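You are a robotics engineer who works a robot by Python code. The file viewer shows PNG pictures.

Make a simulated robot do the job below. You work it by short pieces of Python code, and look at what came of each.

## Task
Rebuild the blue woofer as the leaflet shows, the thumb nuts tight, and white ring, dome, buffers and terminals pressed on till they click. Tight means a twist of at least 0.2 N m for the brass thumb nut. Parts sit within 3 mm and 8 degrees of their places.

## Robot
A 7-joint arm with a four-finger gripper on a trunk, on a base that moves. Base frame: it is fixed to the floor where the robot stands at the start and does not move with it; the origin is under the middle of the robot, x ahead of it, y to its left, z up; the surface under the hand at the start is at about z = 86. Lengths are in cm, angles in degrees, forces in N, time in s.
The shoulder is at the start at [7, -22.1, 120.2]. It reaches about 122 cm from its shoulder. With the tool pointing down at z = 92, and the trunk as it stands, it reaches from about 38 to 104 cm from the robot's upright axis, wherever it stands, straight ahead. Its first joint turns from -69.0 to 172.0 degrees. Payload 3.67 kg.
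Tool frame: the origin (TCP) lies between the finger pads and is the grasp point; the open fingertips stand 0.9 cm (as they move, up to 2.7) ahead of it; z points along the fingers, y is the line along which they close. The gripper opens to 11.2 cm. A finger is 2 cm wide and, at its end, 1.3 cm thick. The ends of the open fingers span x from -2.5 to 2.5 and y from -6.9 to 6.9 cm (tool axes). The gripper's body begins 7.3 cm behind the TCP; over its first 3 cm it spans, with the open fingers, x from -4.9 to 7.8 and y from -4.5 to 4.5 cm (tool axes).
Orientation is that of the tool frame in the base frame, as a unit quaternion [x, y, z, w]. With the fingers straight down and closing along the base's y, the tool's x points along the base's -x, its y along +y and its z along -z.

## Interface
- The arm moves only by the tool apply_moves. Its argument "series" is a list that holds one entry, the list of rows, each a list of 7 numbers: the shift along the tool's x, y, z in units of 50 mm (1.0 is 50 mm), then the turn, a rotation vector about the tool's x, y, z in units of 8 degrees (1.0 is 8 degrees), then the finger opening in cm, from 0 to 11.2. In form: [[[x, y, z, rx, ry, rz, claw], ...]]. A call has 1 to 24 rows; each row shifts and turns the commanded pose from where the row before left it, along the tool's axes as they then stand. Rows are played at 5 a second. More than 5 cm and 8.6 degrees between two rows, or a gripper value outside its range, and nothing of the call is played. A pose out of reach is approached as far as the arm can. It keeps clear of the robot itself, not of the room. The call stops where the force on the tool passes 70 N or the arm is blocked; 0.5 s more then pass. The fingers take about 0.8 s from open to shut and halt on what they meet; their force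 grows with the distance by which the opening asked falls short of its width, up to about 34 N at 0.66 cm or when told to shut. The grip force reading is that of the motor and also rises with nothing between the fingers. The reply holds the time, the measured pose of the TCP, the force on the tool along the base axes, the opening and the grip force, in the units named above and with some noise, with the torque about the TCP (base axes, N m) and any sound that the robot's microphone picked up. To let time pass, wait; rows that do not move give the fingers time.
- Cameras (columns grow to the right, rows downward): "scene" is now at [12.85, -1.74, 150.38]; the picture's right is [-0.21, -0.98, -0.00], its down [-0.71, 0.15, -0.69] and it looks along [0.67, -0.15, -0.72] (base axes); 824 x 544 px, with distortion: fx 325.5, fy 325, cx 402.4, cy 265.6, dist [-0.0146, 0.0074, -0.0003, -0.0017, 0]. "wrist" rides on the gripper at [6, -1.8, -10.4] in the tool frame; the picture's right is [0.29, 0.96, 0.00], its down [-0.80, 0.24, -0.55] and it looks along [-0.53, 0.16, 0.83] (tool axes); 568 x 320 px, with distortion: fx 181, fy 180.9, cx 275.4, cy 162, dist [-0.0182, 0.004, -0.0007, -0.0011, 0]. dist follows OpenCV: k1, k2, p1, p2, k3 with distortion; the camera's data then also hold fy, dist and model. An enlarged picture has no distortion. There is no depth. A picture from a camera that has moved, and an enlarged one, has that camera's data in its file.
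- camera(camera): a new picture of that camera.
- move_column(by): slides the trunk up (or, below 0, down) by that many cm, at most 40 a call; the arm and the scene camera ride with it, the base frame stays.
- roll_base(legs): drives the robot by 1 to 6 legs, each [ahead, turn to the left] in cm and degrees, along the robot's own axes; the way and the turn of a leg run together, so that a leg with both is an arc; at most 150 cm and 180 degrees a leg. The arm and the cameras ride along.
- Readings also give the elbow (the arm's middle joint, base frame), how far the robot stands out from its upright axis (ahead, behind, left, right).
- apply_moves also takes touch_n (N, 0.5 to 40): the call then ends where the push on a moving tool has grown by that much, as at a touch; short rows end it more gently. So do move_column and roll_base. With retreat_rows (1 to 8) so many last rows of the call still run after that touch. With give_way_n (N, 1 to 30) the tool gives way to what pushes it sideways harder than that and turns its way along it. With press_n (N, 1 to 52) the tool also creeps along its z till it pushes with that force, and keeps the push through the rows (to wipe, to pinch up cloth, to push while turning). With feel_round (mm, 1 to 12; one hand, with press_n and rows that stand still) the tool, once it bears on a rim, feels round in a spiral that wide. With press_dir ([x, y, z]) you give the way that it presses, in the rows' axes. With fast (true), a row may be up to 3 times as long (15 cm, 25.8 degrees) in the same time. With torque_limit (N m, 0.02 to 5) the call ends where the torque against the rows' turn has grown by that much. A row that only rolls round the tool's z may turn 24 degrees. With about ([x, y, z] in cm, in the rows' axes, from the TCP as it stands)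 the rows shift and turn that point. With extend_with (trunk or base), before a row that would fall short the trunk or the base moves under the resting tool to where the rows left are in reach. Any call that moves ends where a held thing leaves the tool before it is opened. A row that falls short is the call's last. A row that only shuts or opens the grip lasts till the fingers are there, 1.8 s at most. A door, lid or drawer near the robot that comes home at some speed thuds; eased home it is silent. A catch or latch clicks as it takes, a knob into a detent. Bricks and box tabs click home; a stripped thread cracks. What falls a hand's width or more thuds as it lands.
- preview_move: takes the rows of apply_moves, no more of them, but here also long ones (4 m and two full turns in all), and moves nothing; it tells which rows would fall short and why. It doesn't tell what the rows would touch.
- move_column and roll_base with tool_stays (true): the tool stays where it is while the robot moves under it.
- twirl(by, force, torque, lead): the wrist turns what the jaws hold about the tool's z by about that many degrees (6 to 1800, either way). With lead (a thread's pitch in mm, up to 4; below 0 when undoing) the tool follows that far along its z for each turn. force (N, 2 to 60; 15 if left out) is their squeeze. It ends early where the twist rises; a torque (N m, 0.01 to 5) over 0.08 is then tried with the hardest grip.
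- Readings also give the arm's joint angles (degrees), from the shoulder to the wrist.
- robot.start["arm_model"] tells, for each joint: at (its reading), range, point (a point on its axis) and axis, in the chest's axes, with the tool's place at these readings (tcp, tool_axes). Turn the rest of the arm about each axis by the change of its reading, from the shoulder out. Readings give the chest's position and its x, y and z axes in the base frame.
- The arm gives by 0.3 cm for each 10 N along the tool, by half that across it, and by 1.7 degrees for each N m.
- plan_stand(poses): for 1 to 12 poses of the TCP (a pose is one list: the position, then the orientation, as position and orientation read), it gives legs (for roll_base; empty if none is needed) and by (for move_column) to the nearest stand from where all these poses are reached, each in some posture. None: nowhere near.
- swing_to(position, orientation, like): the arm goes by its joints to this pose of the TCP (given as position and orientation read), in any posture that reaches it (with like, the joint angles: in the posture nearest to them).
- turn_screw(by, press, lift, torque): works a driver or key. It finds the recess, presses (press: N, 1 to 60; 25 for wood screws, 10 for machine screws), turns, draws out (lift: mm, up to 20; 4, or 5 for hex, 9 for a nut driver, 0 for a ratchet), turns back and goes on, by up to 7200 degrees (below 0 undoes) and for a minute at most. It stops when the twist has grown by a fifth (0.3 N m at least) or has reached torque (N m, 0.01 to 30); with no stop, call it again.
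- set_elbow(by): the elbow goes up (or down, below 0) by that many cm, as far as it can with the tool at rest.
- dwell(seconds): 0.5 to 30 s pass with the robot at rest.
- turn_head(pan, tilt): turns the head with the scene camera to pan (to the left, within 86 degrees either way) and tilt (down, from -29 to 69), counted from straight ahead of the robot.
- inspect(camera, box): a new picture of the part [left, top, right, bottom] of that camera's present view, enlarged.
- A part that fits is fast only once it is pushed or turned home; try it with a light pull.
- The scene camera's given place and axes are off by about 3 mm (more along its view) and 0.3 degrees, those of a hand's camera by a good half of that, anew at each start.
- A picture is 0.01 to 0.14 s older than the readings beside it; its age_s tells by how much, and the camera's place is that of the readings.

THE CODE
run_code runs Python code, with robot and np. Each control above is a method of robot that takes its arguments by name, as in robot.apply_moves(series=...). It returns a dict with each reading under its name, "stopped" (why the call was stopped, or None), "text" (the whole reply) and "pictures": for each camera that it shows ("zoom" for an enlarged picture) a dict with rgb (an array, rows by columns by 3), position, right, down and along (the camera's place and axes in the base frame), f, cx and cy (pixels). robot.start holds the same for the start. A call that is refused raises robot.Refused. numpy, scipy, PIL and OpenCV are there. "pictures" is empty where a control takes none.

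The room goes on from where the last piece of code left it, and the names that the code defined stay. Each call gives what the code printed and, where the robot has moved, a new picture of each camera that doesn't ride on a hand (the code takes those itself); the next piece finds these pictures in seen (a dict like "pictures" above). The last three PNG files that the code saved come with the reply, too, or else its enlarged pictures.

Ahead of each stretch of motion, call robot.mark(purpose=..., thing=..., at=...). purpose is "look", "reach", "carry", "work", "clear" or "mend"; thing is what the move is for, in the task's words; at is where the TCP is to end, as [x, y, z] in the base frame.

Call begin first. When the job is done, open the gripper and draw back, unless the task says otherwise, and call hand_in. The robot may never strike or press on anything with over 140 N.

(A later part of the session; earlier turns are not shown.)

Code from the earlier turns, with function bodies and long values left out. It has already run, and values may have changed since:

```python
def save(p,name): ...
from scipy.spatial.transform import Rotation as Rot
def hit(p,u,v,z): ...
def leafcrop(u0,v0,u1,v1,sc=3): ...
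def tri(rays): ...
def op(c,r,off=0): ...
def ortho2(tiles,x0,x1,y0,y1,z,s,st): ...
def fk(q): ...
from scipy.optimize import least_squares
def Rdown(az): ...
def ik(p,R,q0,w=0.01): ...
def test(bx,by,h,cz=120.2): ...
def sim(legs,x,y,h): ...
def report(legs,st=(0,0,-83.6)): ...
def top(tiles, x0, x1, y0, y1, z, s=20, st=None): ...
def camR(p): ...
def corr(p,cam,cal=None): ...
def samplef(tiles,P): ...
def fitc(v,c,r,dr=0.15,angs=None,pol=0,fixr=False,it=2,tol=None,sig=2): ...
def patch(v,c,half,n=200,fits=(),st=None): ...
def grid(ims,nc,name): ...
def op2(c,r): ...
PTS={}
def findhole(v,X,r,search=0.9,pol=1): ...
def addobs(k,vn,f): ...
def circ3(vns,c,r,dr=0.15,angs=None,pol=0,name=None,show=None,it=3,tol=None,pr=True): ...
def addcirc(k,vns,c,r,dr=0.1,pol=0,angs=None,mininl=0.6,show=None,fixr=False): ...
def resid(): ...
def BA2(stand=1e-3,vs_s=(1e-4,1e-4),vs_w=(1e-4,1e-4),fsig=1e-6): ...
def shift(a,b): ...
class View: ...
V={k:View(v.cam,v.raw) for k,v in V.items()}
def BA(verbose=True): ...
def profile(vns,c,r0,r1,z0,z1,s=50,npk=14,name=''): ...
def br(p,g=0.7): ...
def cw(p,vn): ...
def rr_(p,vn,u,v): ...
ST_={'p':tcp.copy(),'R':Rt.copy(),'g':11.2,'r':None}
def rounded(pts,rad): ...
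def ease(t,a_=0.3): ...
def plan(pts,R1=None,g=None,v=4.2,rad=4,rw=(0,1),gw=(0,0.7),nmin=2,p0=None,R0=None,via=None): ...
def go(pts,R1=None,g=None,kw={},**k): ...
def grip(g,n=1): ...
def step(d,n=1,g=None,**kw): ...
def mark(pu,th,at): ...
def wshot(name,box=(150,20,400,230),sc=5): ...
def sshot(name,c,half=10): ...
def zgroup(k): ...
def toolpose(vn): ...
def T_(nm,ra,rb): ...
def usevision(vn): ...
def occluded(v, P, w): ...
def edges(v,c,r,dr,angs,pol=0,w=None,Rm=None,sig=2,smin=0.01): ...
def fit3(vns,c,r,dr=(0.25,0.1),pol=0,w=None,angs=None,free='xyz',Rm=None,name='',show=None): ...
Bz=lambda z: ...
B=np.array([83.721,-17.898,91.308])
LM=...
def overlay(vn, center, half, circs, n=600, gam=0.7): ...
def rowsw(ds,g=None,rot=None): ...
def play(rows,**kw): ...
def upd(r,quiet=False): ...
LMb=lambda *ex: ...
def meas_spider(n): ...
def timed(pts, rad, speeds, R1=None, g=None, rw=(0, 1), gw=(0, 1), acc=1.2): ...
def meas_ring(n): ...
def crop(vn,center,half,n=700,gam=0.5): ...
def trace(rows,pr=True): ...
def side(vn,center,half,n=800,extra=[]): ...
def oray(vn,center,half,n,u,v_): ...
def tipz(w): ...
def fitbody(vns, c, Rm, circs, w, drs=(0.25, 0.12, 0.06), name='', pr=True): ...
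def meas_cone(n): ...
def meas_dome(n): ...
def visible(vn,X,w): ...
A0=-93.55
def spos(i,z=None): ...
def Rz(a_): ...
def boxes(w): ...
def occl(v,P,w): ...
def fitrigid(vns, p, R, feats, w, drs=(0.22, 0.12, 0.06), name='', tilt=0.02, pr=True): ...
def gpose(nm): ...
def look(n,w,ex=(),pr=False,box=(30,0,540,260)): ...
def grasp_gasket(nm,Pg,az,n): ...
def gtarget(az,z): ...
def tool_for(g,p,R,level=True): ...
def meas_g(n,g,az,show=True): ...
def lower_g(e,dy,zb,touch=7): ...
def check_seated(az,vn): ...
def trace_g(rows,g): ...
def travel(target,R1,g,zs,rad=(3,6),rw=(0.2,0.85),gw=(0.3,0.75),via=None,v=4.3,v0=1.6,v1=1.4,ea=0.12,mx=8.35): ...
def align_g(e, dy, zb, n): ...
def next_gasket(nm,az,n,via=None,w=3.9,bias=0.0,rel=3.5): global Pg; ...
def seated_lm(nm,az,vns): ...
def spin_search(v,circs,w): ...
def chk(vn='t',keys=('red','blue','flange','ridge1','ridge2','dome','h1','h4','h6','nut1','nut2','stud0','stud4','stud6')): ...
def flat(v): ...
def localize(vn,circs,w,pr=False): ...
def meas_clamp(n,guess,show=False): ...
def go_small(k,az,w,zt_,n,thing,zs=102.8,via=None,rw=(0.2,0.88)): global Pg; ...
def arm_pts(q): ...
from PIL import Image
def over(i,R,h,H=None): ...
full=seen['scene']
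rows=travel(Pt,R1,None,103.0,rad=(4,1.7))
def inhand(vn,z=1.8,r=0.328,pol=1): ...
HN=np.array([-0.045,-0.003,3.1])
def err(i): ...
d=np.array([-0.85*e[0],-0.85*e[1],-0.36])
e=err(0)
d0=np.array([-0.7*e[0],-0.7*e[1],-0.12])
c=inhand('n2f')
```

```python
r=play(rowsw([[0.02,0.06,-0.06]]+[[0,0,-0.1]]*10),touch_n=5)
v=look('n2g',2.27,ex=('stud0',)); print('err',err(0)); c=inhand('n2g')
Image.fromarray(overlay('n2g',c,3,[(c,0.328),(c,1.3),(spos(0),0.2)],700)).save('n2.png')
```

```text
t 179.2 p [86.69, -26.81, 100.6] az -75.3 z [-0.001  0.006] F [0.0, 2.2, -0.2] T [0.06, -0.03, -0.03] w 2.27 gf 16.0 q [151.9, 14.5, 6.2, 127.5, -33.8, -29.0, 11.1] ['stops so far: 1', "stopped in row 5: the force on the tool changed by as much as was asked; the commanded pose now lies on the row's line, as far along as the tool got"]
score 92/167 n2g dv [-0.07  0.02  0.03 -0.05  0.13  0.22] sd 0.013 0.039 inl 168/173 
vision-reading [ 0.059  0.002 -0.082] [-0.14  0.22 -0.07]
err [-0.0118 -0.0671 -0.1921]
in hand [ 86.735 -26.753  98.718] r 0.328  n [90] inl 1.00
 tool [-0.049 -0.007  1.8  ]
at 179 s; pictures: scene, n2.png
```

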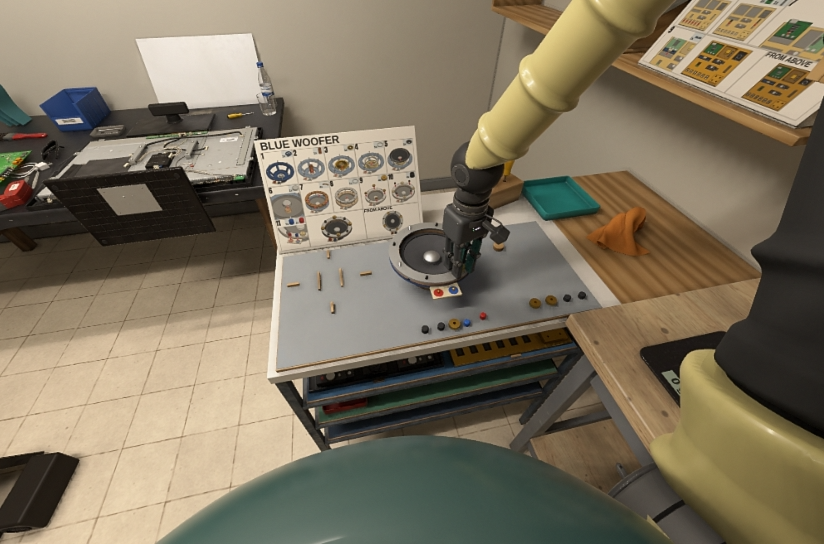

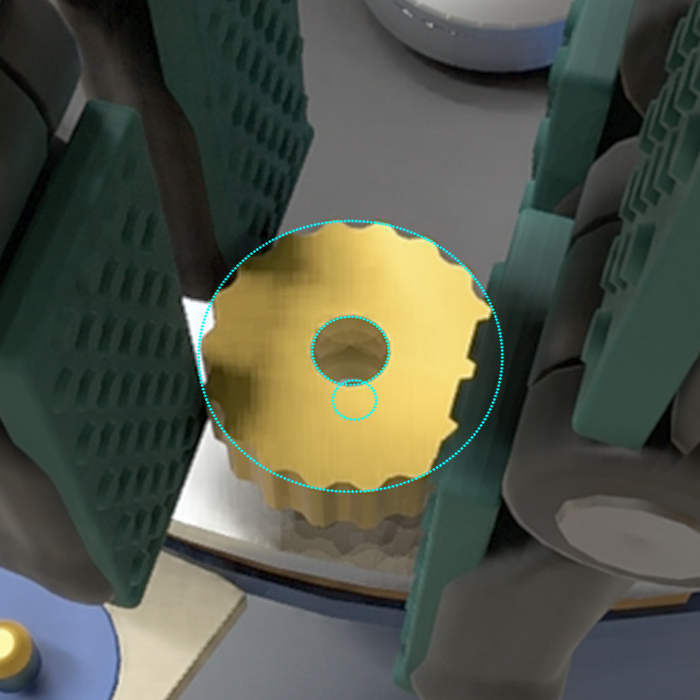

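```python
mark('work','brass thumb nut',ST_['p']-[0,0,1.0])
g=ST_['g']; rows=[[0,0,0,0,0,a/8,g] for a in (8,16,22,22,22,22,18,10)]
r=play(rows,press_n=3,torque_limit=0.15); print(r['elbow'])
v=look('n2h',2.27,ex=('stud0',)); print('err',err(0)); c=inhand('n2h')
Image.fromarray(overlay('n2h',c,3,[(c,0.328),(c,1.3),(spos(0),0.2)],700)).save('n2.png')
```

```text
t 181.6 p [86.59, -26.8, 99.89] az 144.7 z [-0.001  0.004] F [0.2, 0.2, 0.4] T [0.01, 0.06, 0.04] w 2.27 gf 16.4 q [150.5, -10.6, -8.7, 127.5, 30.7, -27.3, 91.8] ['stops so far: 1']
[74.43, -48.96, 163.34]
score 81/275 n2h dv [ 0.02 -0.05 -0.11 -0.07  0.03 -0.06] sd 0.012 0.038 inl 235/344 
vision-reading [-0.023  0.054  0.003] [-0.06 -0.05  0.01]
err [-0.1361 -0.0779 -0.8168]
in hand [ 86.574 -26.776  98.093] r 0.328  n [89] inl 0.71
 tool [-0.027 -0.025  1.8  ]
at 182 s; pictures: scene, n2.png
```

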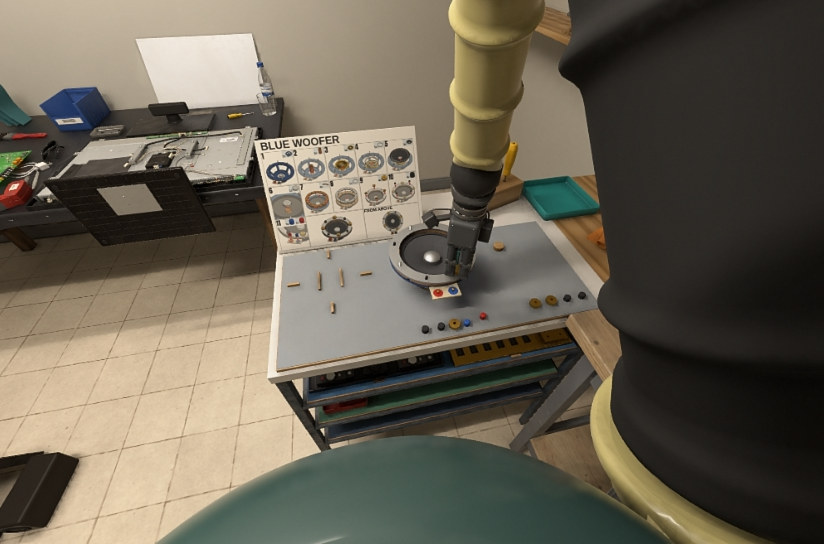

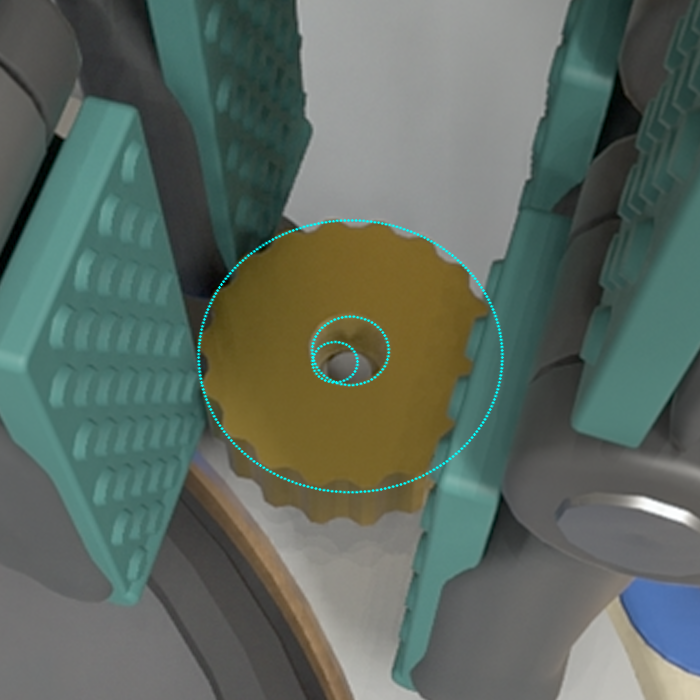

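```python
print({k:(np.round(v_[0],3),v_[1:3]) for k,v_ in LM.items()})
s=sshot('s2h',Bz(96),14)
for k in ('red','blue'): fit3(['s2h'],LM[k][0],LM[k][1],(0.3,0.1),0,None,None,'xy',name=k+' '+str(LM[k][0].round(3)))
for k in ('cin','cout'): fit3(['s2h'],LM[k][0],LM[k][1],(0.3,0.1),0,None,np.arange(30,250,3),'xy',name=k+' '+str(LM[k][0].round(3)))
localize('n2h',LMb('stud0'),2.27,pr=True)
ims=[overlay('n2h',LM[k][0],1.5,[(LM[k][0],LM[k][1])],300) for k in ('red','blue','pin1','pin7','stud2','stud6','nut3','nut4','tred','nut1','tblue','buf3')]
grid(ims,4,'g.png'); save(V['n2h'].full,'w.png')
```

```text
{'red': (array([ 81.28 , -29.757,  94.932]), (1.097, 0)), 'blue': (array([ 84.67 , -29.967,  94.93 ]), (1.097, 0)), 'nut1': (array([ 83.912, -34.313,  88.611]), (0.328, 1)), 'nut3': (array([104.647, -34.008,  88.61 ]), (0.328, 1)), 'nut4': (array([108.836, -34.267,  88.611]), (0.328, 1)), 'ridge1': (array([ 83.703, -17.885,  95.361]), (6.98, 0)), 'ridge2': (array([ 83.703, -17.885,  95.361]), (7.69, 0)), 'stud0': (array([ 86.739, -26.686,  97.61 ]), (0.2, 0)), 'stud2': (array([ 92.509, -14.88 ,  97.61 ]), (0.2, 0)), 'stud4': (array([80.703, -9.11 , 97.61 ]), (0.2, 0)), 'stud6': (array([ 74.933, -20.916,  97.61 ]), (0.2, 0)), 'buf1': (array([ 77.233, -33.709,  88.612]), (np.float64(0.5700718520846298), -1)), 'buf2': (array([ 80.924, -33.936,  88.611]), (np.float64(0.570718263776351), -1)), 'tblue': (array([ 86.873, -34.595,  88.597]), (np.float64(0.4783417483676107), -1)), 'tred': (array([ 91.232, -33.872,  88.602]), (np.float64(0.4727339641138097), -1)), 'buf3': (array([113.22 , -34.539,  88.614]), (0.569, -1)), 'buf4': (array([117.203, -34.787,  88.616]), (0.569, -1)), 'pin1': (array([ 92.069, -21.979,  97.09 ]), (0.148, 0)), 'pin3': (array([87.802, -9.55 , 97.09 ]), (0.148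, 0)), 'pin5': (array([ 75.373, -13.817,  97.09 ]), (0.148, 0)), 'pin7': (array([ 79.64 , -26.246,  97.09 ]), (0.148, 0)), 'cin': (array([ 83.687, -17.958,  96.37 ]), (7.98, 0)), 'cout': (array([ 83.687, -17.958,  96.37 ]), (10.394, 0))}
red [ 81.28  -29.757  94.932] [ 81.107 -29.786  94.932] r 1.097  n [90] inl 1.00
blue [ 84.67  -29.967  94.93 ] [ 84.495 -30.047  94.93 ] r 1.097  n [90] inl 1.00
cin [ 83.687 -17.958  96.37 ] [ 83.674 -17.995  96.37 ] r 7.980  n [72] inl 0.96
cout [ 83.687 -17.958  96.37 ] [ 83.67  -17.999  96.37 ] r 10.394  n [63] inl 0.92
score 81/275 n2h dv [ 0.02 -0.05 -0.11 -0.07  0.03 -0.06] sd 0.012 0.038 inl 235/344 [(1.1, 20, 0.01, 0.4), (0.33, 24, 0.003, 1.0), (6.98, 51, 0.007, 0.6), (7.69, 56, 0.021, 0.4), (0.2, 10, 0.01, 0.6), (0.57, 24, 0.003, 1.0), (0.57, 21, 0.004, 0.9), (0.15, 23, -0.002, 0.7), (0.15, 23, 0.029, 0.6), (7.98, 54, -0.002, 0.7), (10.39, 38, -0.004, 0.8)]
at 182 s; pictures: g.png, w.png
```

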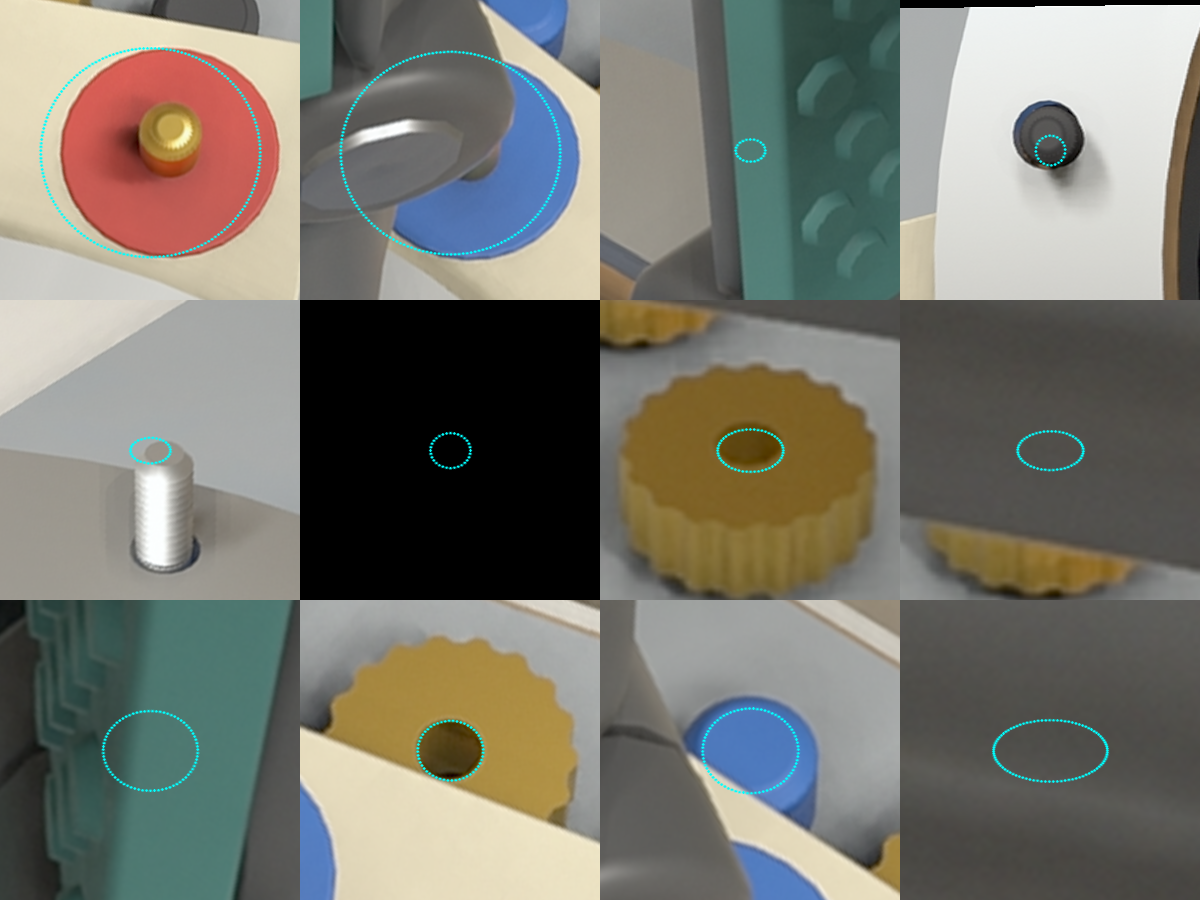

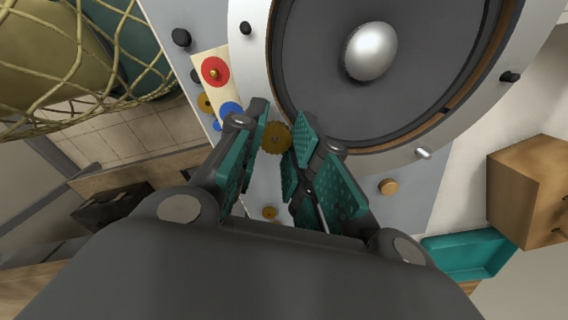

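```python
BK=['red','blue','ridge1','ridge2','stud0','stud2','stud4','stud6','pin1','pin3','pin5','pin7','cin','cout']
LM0={k:LM[k] for k in BK}; B00=np.array(B[:2],float).copy(); A00=A0; BP=np.zeros(3)
def setB(x):
    global B,A0,BP
    BP=np.array(x,float); Rb=Rz(x[2]); 
    for k in LM0:
        if k in LM: LM[k]=(np.r_[B00+x[:2],0]+Rb@(LM0[k][0]-np.r_[B00,0]),)+tuple(LM0[k][1:])
    B=np.array(B,float); B[:2]=B00+x[:2]; A0=A00+x[2]
    for k in ('red','blue'): PTS[k]=np.r_[B00+x[:2],0]+Rb@(LM0[k][0]-np.r_[B00,0])
def fitB(vn,keys=('red','blue','cin','cout'),drs=(0.4,0.12,0.06),w=None):
    v=V[vn]; o,R=v.pose()
    for dr in drs:
        E=[]
        for k in keys:
            if k not in LM: continue
            c,r,pol=LM[k][:3]
            if r<0.25 and dr>0.1: continue
            d,X=edges(v,c,r,min(dr,0.7*r),np.arange(0,360,4 if r>2 else 6),pol,w); E.append((k,X))
        def f(x):
            return np.concatenate([np.linalg.norm(X[:,:2]-(np.r_[B00+x[:2],0]+Rz(x[2])@(LM0[k][0]-np.r_[B00,0]))[:2],axis=1)-LM0[k][1] for k,X in E])
        x=least_squares(f,BP,loss='soft_l1',f_scale=0.015).x; s=least_squares(f,x,loss='cauchy',f_scale=0.015); setB(s.x)
    print('basket',BP.round(3),'inl %d/%d'%((abs(s.fun)<0.03).sum(),len(s.fun)))
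print(B); fitB('s2h'); localize('n2h',LMb('stud0'),2.27); usevision('n2h'); print(err(0))
r=play([[0,0,0,0,0,0,ST_['g']]]*6,press_n=3)
s=sshot('s2i',Bz(96),14); fitB('s2i')
v=look('n2i',2.27,ex=('stud0',)); print('err',err(0)); c=inhand('n2i')
Image.fromarray(overlay('n2i',c,3,[(c,0.328),(c,1.3),(spos(0),0.2)],700)).save('n2.png')
Image.fromarray(overlay('s2i',spos(0),4,[(c,1.3),(spos(0),0.2),(spos(0,96.41),0.3)],700)).save('s.png')
```

```text
[ 83.721 -17.898  91.308]
basket [-0.012 -0.055 -0.778] inl 239/255
score 123/276 n2h dv [ 0.05 -0.04 -0.07 -0.01 -0.08 -0.07] sd 0.009 0.030 inl 288/373 
vision-reading [ 0.029 -0.002 -0.035] [-0.06  0.09 -0.05]
[ 0.0196  0.0115 -0.8517]
t 182.9 p [86.59, -26.8, 99.89] az 144.8 z [-0.002  0.007] F [-1.6, -0.4, 4.0] T [0.04, 0.03, -0.01] w 2.27 gf 16.4 q [150.5, -10.5, -8.7, 127.5, 30.7, -27.1, 91.7] ['mean force: [-0.42, 0.84, 2.27]', 'stops so far: 1']
basket [-0.019 -0.064 -0.769] inl 236/254
score 124/276 n2i dv [ 0.    0.02 -0.06 -0.02 -0.16 -0.03] sd 0.009 0.028 inl 294/366 
vision-reading [ 0.001  0.039 -0.037] [-0.14 -0.04  0.04]
err [ 0.0212  0.0146 -0.8573]
in hand [ 86.583 -26.777  98.053] r 0.328  n [90] inl 0.57
 tool [-0.009 -0.023  1.8  ]
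at 183 s; pictures: scene, n2.png, s.png
```

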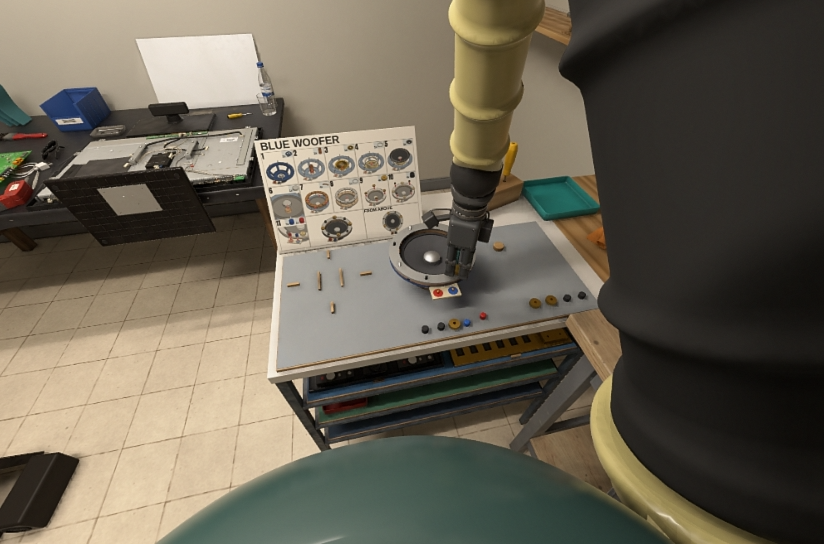

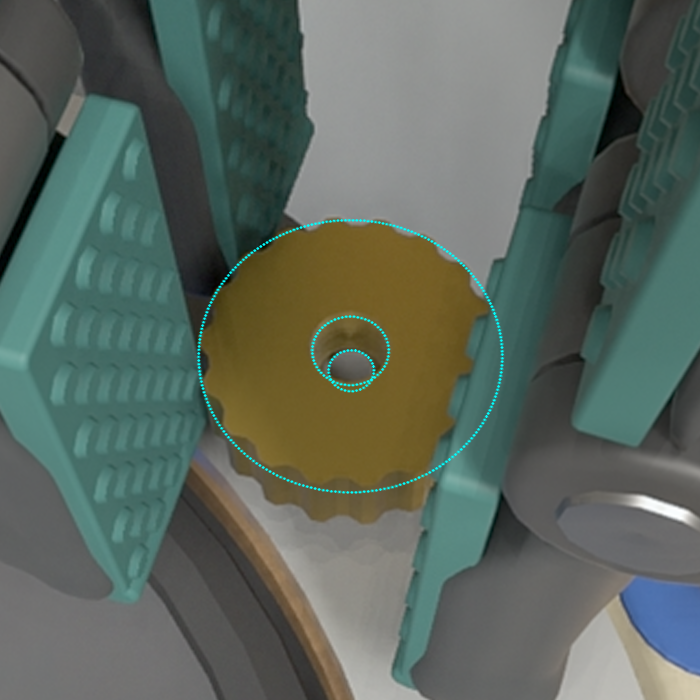

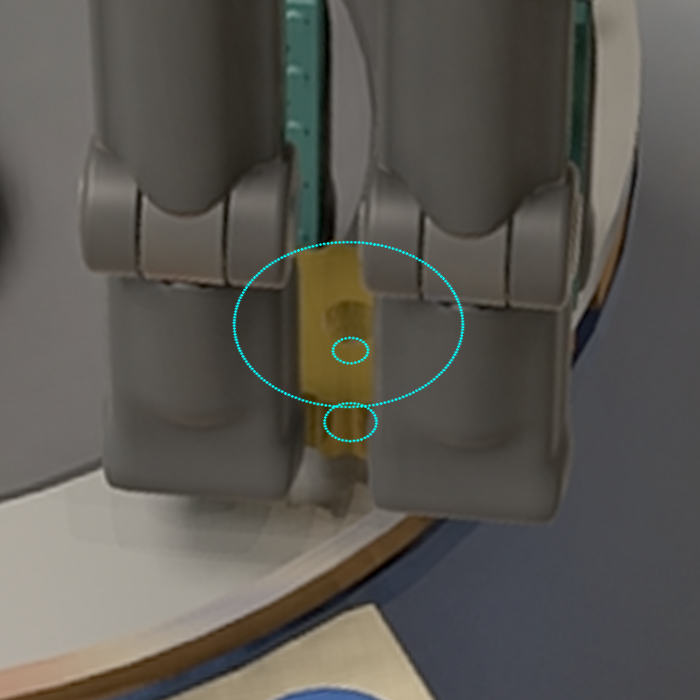

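```python
r=robot.twirl(by=360,force=15,torque=0.26,lead=1); upd(r); print(r['text']); ST_['g']=r['grip_width']
s=sshot('s2j',Bz(96),14); fitB('s2j')
v=look('n2j',r['grip_width'],ex=('stud0',))
def nutz(vn,i,z0=97.9,r=0.328):
    # height of a nut that sits on stud i: fit its bore with the centre held on the stud's axis
    v=V[vn]; o,R=v.pose(); best=None
    for z in np.arange(z0-0.5,z0+0.51,0.1):
        c=spos(i,z); d,X=edges(v,c,r,0.05,np.arange(0,360,4),0,None)
        sc=np.sum(abs(np.linalg.norm(X[:,:2]-c[:2],axis=1)-r)<0.015) if len(X) else 0
        if best is None or sc>best[0]: best=(sc,z)
    c,_,_=fit3([vn],spos(i,best[1]),r,(0.06,0.04),0,None,None,'xy',name='bore'); d=c-o; s_=spos(i)
    t=((s_-o)[:2]@d[:2])/(d[:2]@d[:2]); X=o+t*d; print(' on axis',X.round(3),'side',(X-s_)[:2].round(3)); return X
c=nutz('n2j',0)
Image.fromarray(overlay('n2j',c,3,[(c,0.328),(c,1.3),(spos(0),0.2)],700)).save('n2.png')
Image.fromarray(overlay('s2j',spos(0),4,[(c,1.3),(spos(0),0.2),(spos(0,96.41),0.3)],700)).save('s.png')
```

```text
t 218.0 p [86.54, -26.88, 99.62] az -35.7 z [-0.004 -0.007] F [0.2, -0.5, 0.5] T [0.01, -0.01, -0.02] w 3.43 gf 0.0 q [148.6, 25.8, 13.8, 127.1, -52.4, -37.3, -12.3] ['mean force: [-0.11, -0.23, -0.3]', 'stops so far: 1', 'fingers rolled: 360.0', 'strokes: 4']
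t: 218.0
position: [86.54, -26.88, 99.62]
orientation: [0.952, -0.307, -0.001, 0.004]
wrist_force: [0.2, -0.5, 0.5]
mean force: [-0.11, -0.23, -0.3]
torque: [0.01, -0.01, -0.02]
grip_width: 3.43
grasp_force: 0.0
joint angles: [148.6, 25.8, 13.8, 127.1, -52.4, -37.3, -12.3]
elbow: [105.27, -51.41, 158.46]
trunk travel left (down, up): [-65.2, 18.8]
robot x, y, heading: [59.34, -83.41, 86.8]
stands out: [65.2, 28.0, 30.0, 52.7]
chest position: [59.53, -83.5, 120.29]
chest axes: [[0.0556, 0.9985, -0.0001], [-0.9985, 0.0556, 0.0003], [0.0003, 0.0001, 1.0]]
head pan, tilt: [-12.4, 46.5]
stops so far: 1
fingers rolled: 360.0
strokes: 4
basket [-0.015 -0.061 -1.178] inl 233/254
score 110/240 n2j dv [-0.03 -0.12 -0.02 -0.05  0.03  0.08] sd 0.012 0.037 inl 243/305 
vision-reading [0.018 0.03  0.065] [-0.12  0.13 -0.08]
bore [ 86.557 -26.815  98.   ] r 0.328  n [90] inl 1.00
 on axis [ 86.541 -26.81   97.966] side [-0.001 -0.002]
at 218 s; pictures: scene, n2.png, s.png
```

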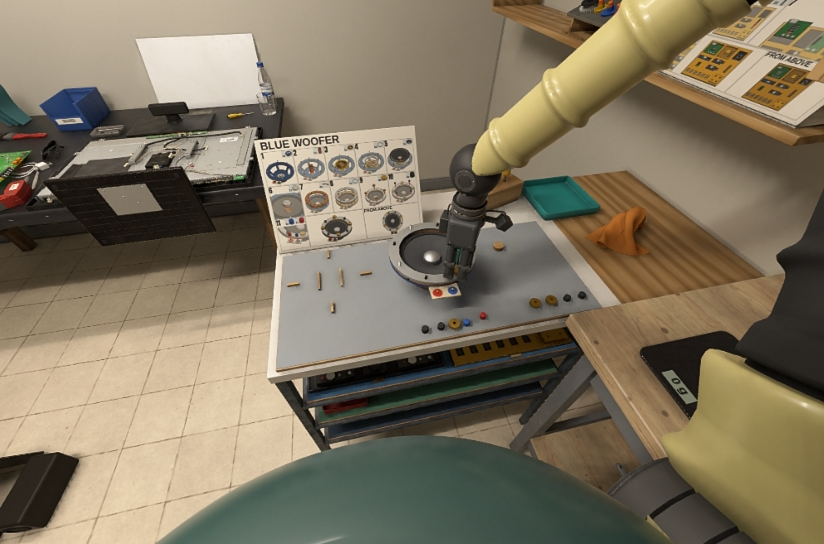

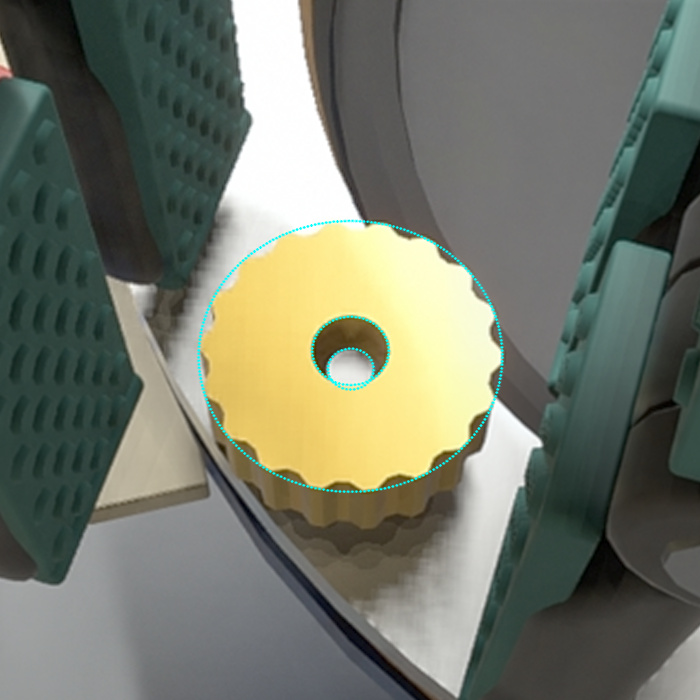

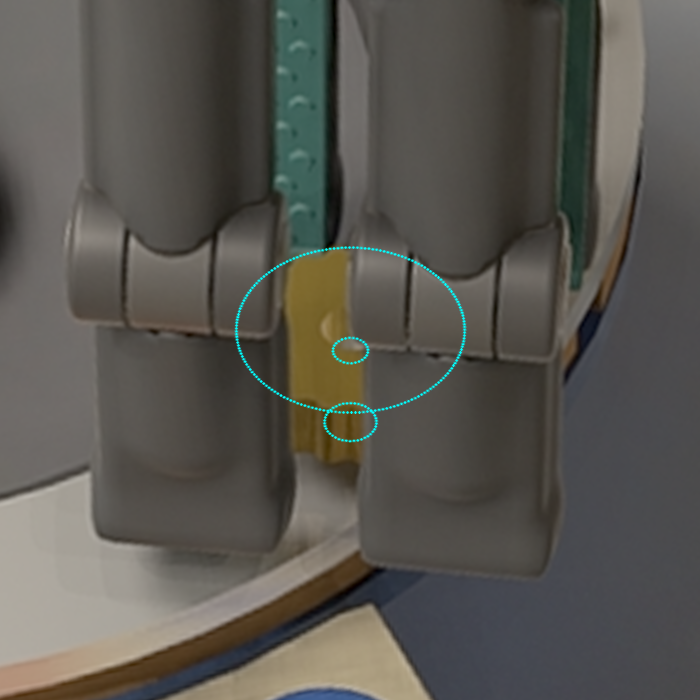

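```python
def azof(R=None):
    R=ST_['R'] if R is None else R; a=np.degrees(np.arctan2(R[1,0],R[0,0])); return a-360 if a>90 else a
def rollrows(deg,g,mx=23.5):
    n=int(np.ceil(abs(deg)/mx+1.1)); wts=np.ones(n); wts[0]=wts[-1]=0.45; wts*=deg/wts.sum()
    return [[0,0,0,0,0,a/8,g] for a in wts]
def fwd(deg,tl=0.1,mx=23.5):
    a0=azof(); r=play(rollrows(deg,ST_['g'],mx),torque_limit=tl); print('   rolled %.1f'%(a0-azof()),'elbow',r['elbow']); return r
def back(deg,gopen=3.5,gshut=1.95,d=(0,0,0)):
    rows=[[0,0,0,0,0,0,gopen]]+rollrows(-deg,gopen)
    if np.linalg.norm(d)>0: 
        R=ST_['R']@Rot.from_rotvec([0,0,-np.radians(deg)]).as_matrix(); rows[-1][:3]=list(R.T@np.array(d)/5)
        if abs(rows[-1][5])>1.05: rows[-2][5]+=0; ex=rows[-1][5]+1.0; rows[-1][5]=-1.0; k=len(rows)-2; rows[1][5]+=ex
    r=play(rows+([[0,0,0,0,0,0,gshut]] if gshut else [])); print('   elbow',r['elbow']); return r
print(np.array(rollrows(180,2))[:,5]*8)
r=grip(1.95)
r=fwd(180)
```

```text
[10.2532 22.7848 22.7848 22.7848 22.7848 22.7848 22.7848 22.7848 10.2532]
t 218.8 p [86.57, -26.85, 99.6] az -35.7 z [-0.004 -0.007] F [0.7, -1.6, 0.4] T [-0.03, 0.0, -0.03] w 2.23 gf 13.4 q [148.6, 25.8, 13.8, 127.1, -52.4, -37.4, -12.3] ['mean force: [0.04, -0.03, 0.19]', 'stops so far: 1']
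t 221.0 p [86.54, -26.97, 99.57] az 144.3 z [-0.009 -0.003] F [0.2, -2.0, -0.7] T [0.02, -0.01, -0.01] w 2.23 gf 12.1 q [150.6, -6.8, -6.5, 127.2, 22.3, -25.9, 99.9] ['stops so far: 1']
   rolled 180.0 elbow [77.9, -48.86, 163.5]
at 221 s; pictures: scene
```

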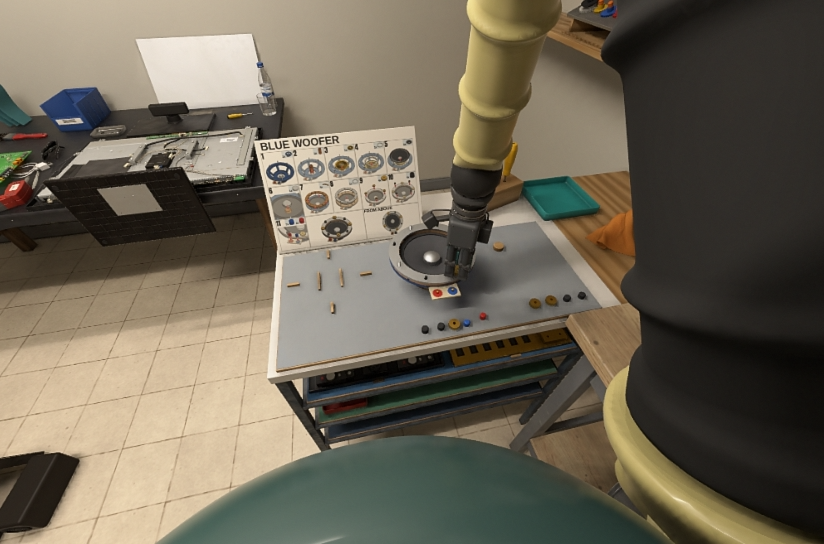

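```python
s=sshot('sk',Bz(96),14); fitB('sk')
v=look('nk',2.23,ex=('stud0',)); print(ST_['p'],spos(0)); c=nutz('nk',0)
def back(deg,gopen=3.5,gshut=1.95,d=(0,0,0)):
    R=ST_['R']; rows=[list(R.T@np.array(d,float)/5)+[0,0,0,gopen]] if np.linalg.norm(d)==0 else None
    if rows is None:
        rr=rollrows(-(deg-8),gopen); Re=R@Rot.from_rotvec([0,0,-np.radians(deg-8)]).as_matrix()
        rows=[[0,0,0,0,0,0,gopen]]+rr+[list(Re.T@np.array(d,float)/5)+[0,0,-1.0,gopen]]
    else: rows+=rollrows(-deg,gopen)
    r=play(rows+([[0,0,0,0,0,0,gshut]] if gshut else [])); print('   elbow',r['elbow']); return r
r=back(180,d=(0,0,-0.04))
r=fwd(180)
s=sshot('sk',Bz(96),14); fitB('sk')
v=look('nk',2.23,ex=('stud0',)); print(ST_['p'],spos(0)); c=nutz('nk',0)
Image.fromarray(overlay('nk',c,3,[(c,0.328),(c,1.3),(spos(0),0.2)],700)).save('n2.png')
```

```text
basket [-0.014 -0.064 -1.229] inl 241/255
score 114/270 nk dv [-0.    0.06 -0.01 -0.02 -0.1  -0.12] sd 0.009 0.029 inl 284/362 
vision-reading [-0.019  0.122 -0.024] [0.09 0.06 0.1 ]
[ 86.5364 -26.7635  99.6089] [ 86.5353 -26.8131  97.61  ]
bore [ 86.563 -26.803  97.9  ] r 0.328  n [90] inl 0.93
 on axis [ 86.542 -26.795  97.945] side [0.006 0.018]
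t 224.4 p [86.57, -26.92, 99.81] az -35.7 z [-0.011 -0.007] F [-0.1, 2.1, 1.0] T [0.04, 0.01, 0.03] w 2.23 gf 12.6 q [148.6, 26.1, 13.8, 127.2, -52.6, -37.1, -12.4] ['stops so far: 1']
   elbow [105.65, -51.3, 158.69]
t 226.6 p [86.54, -26.93, 99.76] az 144.1 z [-0.008 -0.006] F [2.1, 2.9, -0.2] T [0.13, -0.03, 0.01] w 2.23 gf 11.8 q [150.7, -6.5, -6.3, 127.3, 21.4, -25.8, 100.9] ['stops so far: 1']
   rolled 180.1 elbow [77.69, -48.82, 163.66]
basket [-0.027 -0.061 -1.29 ] inl 238/256
score 111/274 nk dv [ 0.03 -0.05 -0.11 -0.07  0.08 -0.23] sd 0.009 0.028 inl 287/364 
vision-reading [-0.027  0.085 -0.045] [-0.01 -0.04  0.15]
[ 86.5177 -26.7617  99.6319] [ 86.513  -26.8129  97.61  ]
bore [ 86.527 -26.79   97.9  ] r 0.328  n [90] inl 0.97
 on axis [ 86.522 -26.788  97.91 ] side [0.009 0.025]
at 227 s; pictures: scene, n2.png
```

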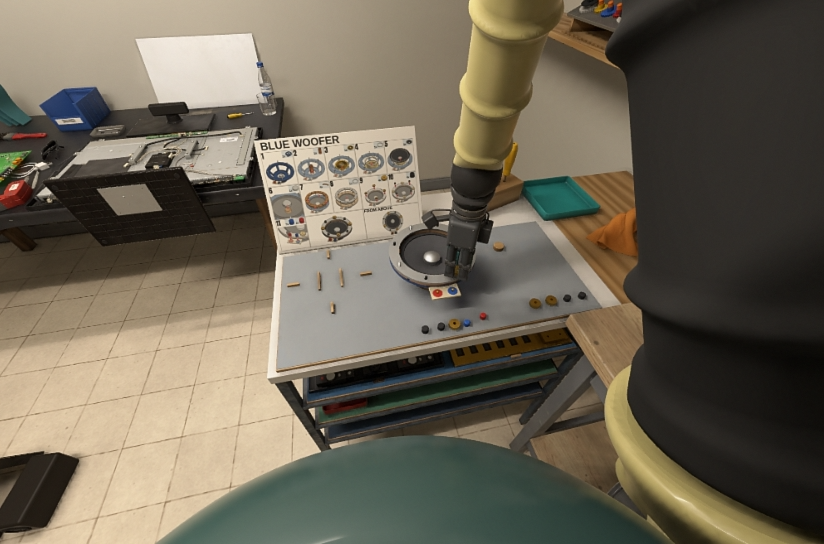

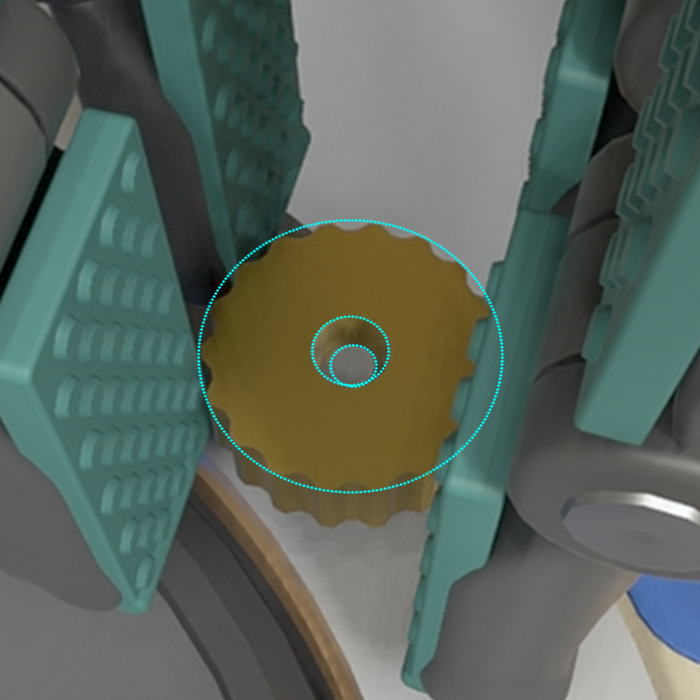

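```python
for k in range(2):
    r=back(180,d=(0,0,-0.07))
    if r['stopped']: break
    r=fwd(180)
    if r['stopped']: break
s=sshot('sk',Bz(96),14); fitB('sk')
v=look('nk',2.23,ex=('stud0',)); print(ST_['p'],spos(0)); c=nutz('nk',0)
Image.fromarray(overlay('nk',c,3,[(c,0.328),(c,1.3),(spos(0),0.2)],700)).save('n2.png')
```

```text
t 230.0 p [86.5, -26.83, 99.71] az -35.6 z [-0.006 -0.006] F [-1.9, -0.2, -0.3] T [0.0, 0.03, 0.06] w 2.3 gf 15.9 q [148.5, 25.9, 13.9, 127.1, -52.8, -37.3, -12.1] ['stops so far: 1']
   elbow [105.55, -51.24, 158.92]
t 232.3 p [86.48, -26.92, 99.57] az 144.1 z [-0.008 -0.006] F [-1.4, -0.4, -0.2] T [0.0, 0.04, -0.05] w 2.27 gf 13.6 q [150.7, -6.3, -6.3, 127.2, 21.3, -25.8, 100.8] ['stops so far: 1']
   rolled 180.1 elbow [78.2, -48.78, 163.92]
t 235.6 p [86.52, -26.84, 99.58] az -35.6 z [-0.013 -0.008] F [-0.7, 0.4, 0.0] T [0.0, 0.01, 0.01] w 2.33 gf 16.4 q [148.1, 26.4, 14.2, 127.0, -53.3, -37.5, -11.7] ['stops so far: 1']
   elbow [105.97, -51.11, 158.62]
t 238.0 p [86.59, -26.82, 99.46] az 144.4 z [-0.009 -0.001] F [-1.0, -0.5, 0.3] T [-0.01, -0.02, 0.0] w 2.12 gf 6.4 q [150.6, -6.0, -6.0, 127.3, 20.7, -25.3, 101.2] ['stops so far: 1']
   rolled 180.0 elbow [78.49, -48.63, 163.34]
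basket [-0.01  -0.053 -1.417] inl 247/257
score 112/269 nk dv [ 0.    0.03 -0.03 -0.01 -0.22 -0.07] sd 0.008 0.026 inl 288/361 
vision-reading [-0.018  0.061 -0.083] [0.09 0.03 0.13]
[ 86.5146 -26.7648  99.4347] [ 86.5105 -26.8113  97.61  ]
bore [ 86.525 -26.8    97.8  ] r 0.328  n [90] inl 0.83
 on axis [ 86.516 -26.797  97.82 ] side [0.005 0.015]
at 238 s; pictures: scene, n2.png
```

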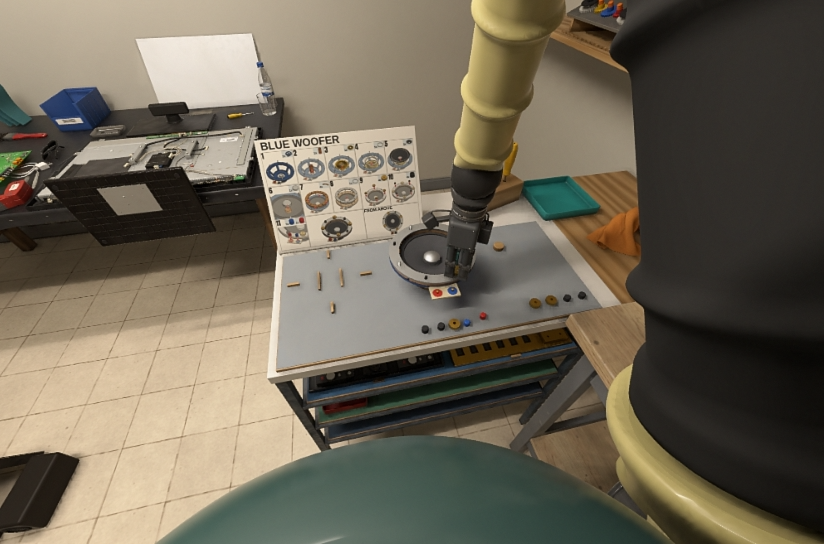

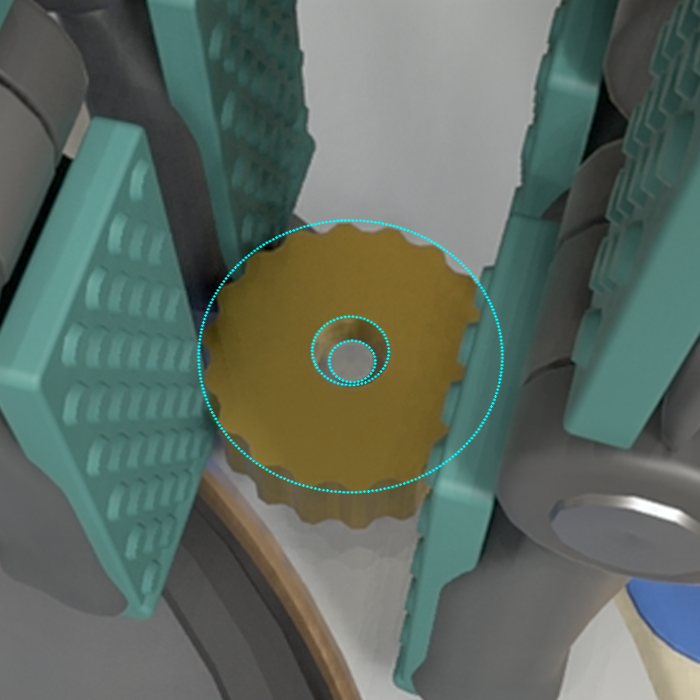

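```python
r=robot.twirl(by=630,force=15,torque=0.26,lead=1); upd(r); print(r['elbow']); ST_['g']=r['grip_width']
s=sshot('sk',Bz(96),14); fitB('sk')
v=look('nk',r['grip_width'],ex=('stud0',)); print(ST_['p'],spos(0)); c=nutz('nk',0,97.7)
Image.fromarray(overlay('nk',c,3,[(c,0.328),(c,1.3),(spos(0),0.2)],700)).save('n2.png')
```

```text
t 279.1 p [86.57, -26.92, 99.29] az -72.6 z [-0.017 -0.01 ] F [0.3, -1.0, -0.3] T [-0.03, -0.03, 0.02] w 3.14 gf 0.2 q [147.6, 28.2, 15.1, 127.1, -55.0, -38.6, 26.2] ['mean force: [-0.37, -0.14, 0.29]', 'stops so far: 1', 'fingers rolled: 383.0', 'strokes: 5', 'stopped: the twist at the wrist rose to the torque asked for']
[107.01, -51.28, 157.52]
basket [-0.019 -0.059 -1.642] inl 243/270
score 82/156 nk dv [-0.07  0.13  0.1   0.11 -0.15  0.03] sd 0.013 0.037 inl 158/167 
vision-reading [-0.01   0.089  0.014] [-0.07  0.    0.05]
[ 86.5596 -26.8305  99.3044] [ 86.4662 -26.8281  97.61  ]
bore [ 86.474 -26.832  97.7  ] r 0.328  n [90] inl 1.00
 on axis [ 86.469 -26.826  97.684] side [0.003 0.002]
at 279 s; pictures: scene, n2.png
```

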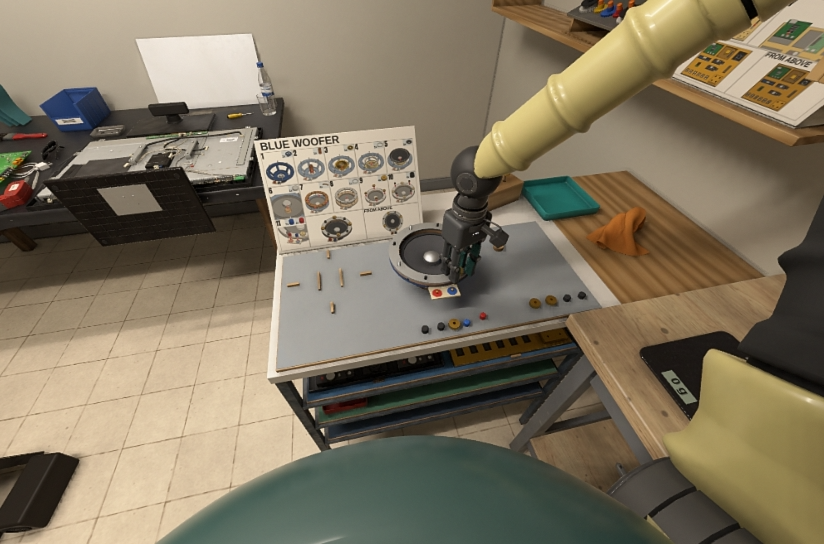

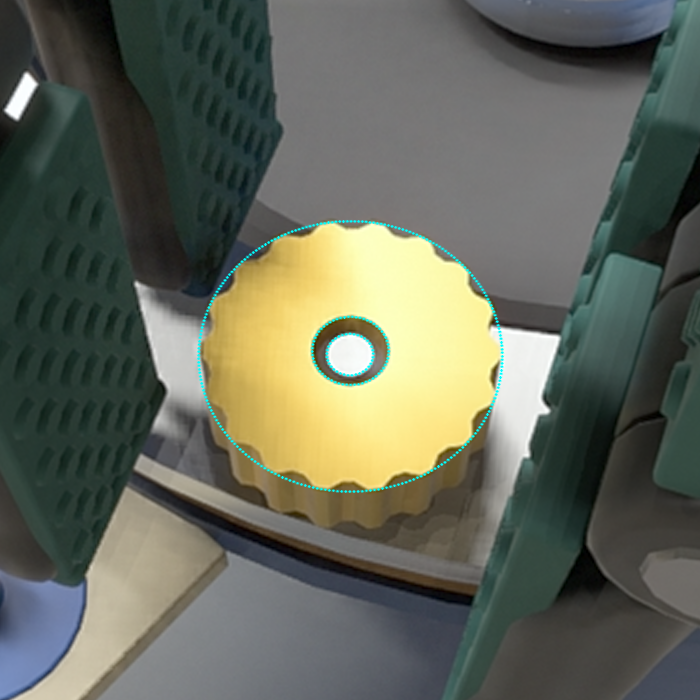

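```python
def phase(vn,c,r=1.22,N=20,w=None):
    v=V[vn]; o,R=v.pose(); a0=np.degrees(np.arctan2(*(c-o)[1::-1])); an=np.radians(a0+np.arange(-36,36,0.5))
    P=np.array(c)+r*np.stack([np.cos(an),np.sin(an),0*an],-1); im,ok=samplef(v.t,P[None]); im=im[0].astype(float)
    y=(im[:,0]-im[:,2])/(im.sum(1)+30); y-=y.mean(); z=np.sum(y*np.exp(1j*N*an))
    return (np.degrees(np.angle(z))/N-A0)%(360/N),abs(z)/np.sum(abs(y))
print('phase',phase('nk',c))
r=grip(1.4)
v=look('nk2',r['grip_width'],ex=('stud0',)); c=nutz('nk2',0,97.7); print('phase',phase('nk2',c))
r=play([[0,0,0,0,0,1.0/8,1.4]]*12,torque_limit=0.3)
Ts=[robot.camera(camera='wrist').get('torque') for k in range(8)]; print(Ts)
s=sshot('sk',Bz(96),14); fitB('sk')
v=look('nk3',r['grip_width'],ex=('stud0',)); c=nutz('nk3',0,97.7); print('phase',phase('nk3',c))
Image.fromarray(overlay('nk3',c,3,[(c,0.328),(c,1.3),(spos(0),0.2)],700)).save('n2.png')
```

```text
phase (np.float64(0.5508299012473543), np.float64(0.10963009133886079))
t 279.7 p [86.53, -26.86, 99.32] az -72.6 z [-0.017 -0.01 ] F [-1.3, -0.5, 0.7] T [-0.01, -0.02, 0.0] w 2.13 gf 21.5 q [147.5, 28.1, 15.2, 127.0, -54.9, -38.5, 26.2] ['mean force: [0.02, 0.12, 0.32]', 'stops so far: 1']
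score 87/154 nk2 dv [-0.08  0.13  0.1   0.1  -0.13  0.04] sd 0.012 0.036 inl 161/168 
vision-reading [-0.049  0.04  -0.031] [-0.01  0.03  0.05]
bore [ 86.477 -26.834  97.7  ] r 0.328  n [90] inl 1.00
 on axis [ 86.47  -26.825  97.678] side [0.004 0.003]
phase (np.float64(15.768347519130415), np.float64(0.5127868018661109))
t 281.0 p [86.54, -26.88, 99.31] az -74.9 z [-0.017 -0.012] F [-1.1, -1.2, -0.1] T [-0.06, -0.05, -0.06] w 2.07 gf 32.2 q [147.7, 27.5, 14.8, 127.0, -54.1, -38.2, 28.0] ['stops so far: 1', 'stopped in row 4: the torque grew by the amount asked; the commanded pose is now the measured one']
[None, None, None, None, None, None, None, None]
basket [-0.012 -0.067 -1.666] inl 232/267
score 92/154 nk3 dv [-0.03 -0.01 -0.07  0.09 -0.16 -0.  ] sd 0.012 0.037 inl 165/171 
vision-reading [-0.029  0.044 -0.029] [-0.01 -0.04 -0.01]
bore [ 86.479 -26.841  97.7  ] r 0.328  n [90] inl 1.00
 on axis [ 86.474 -26.834  97.683] side [0.004 0.003]
phase (np.float64(14.848487342660306), np.float64(0.5587571006396361))
at 281 s; pictures: scene, n2.png
```

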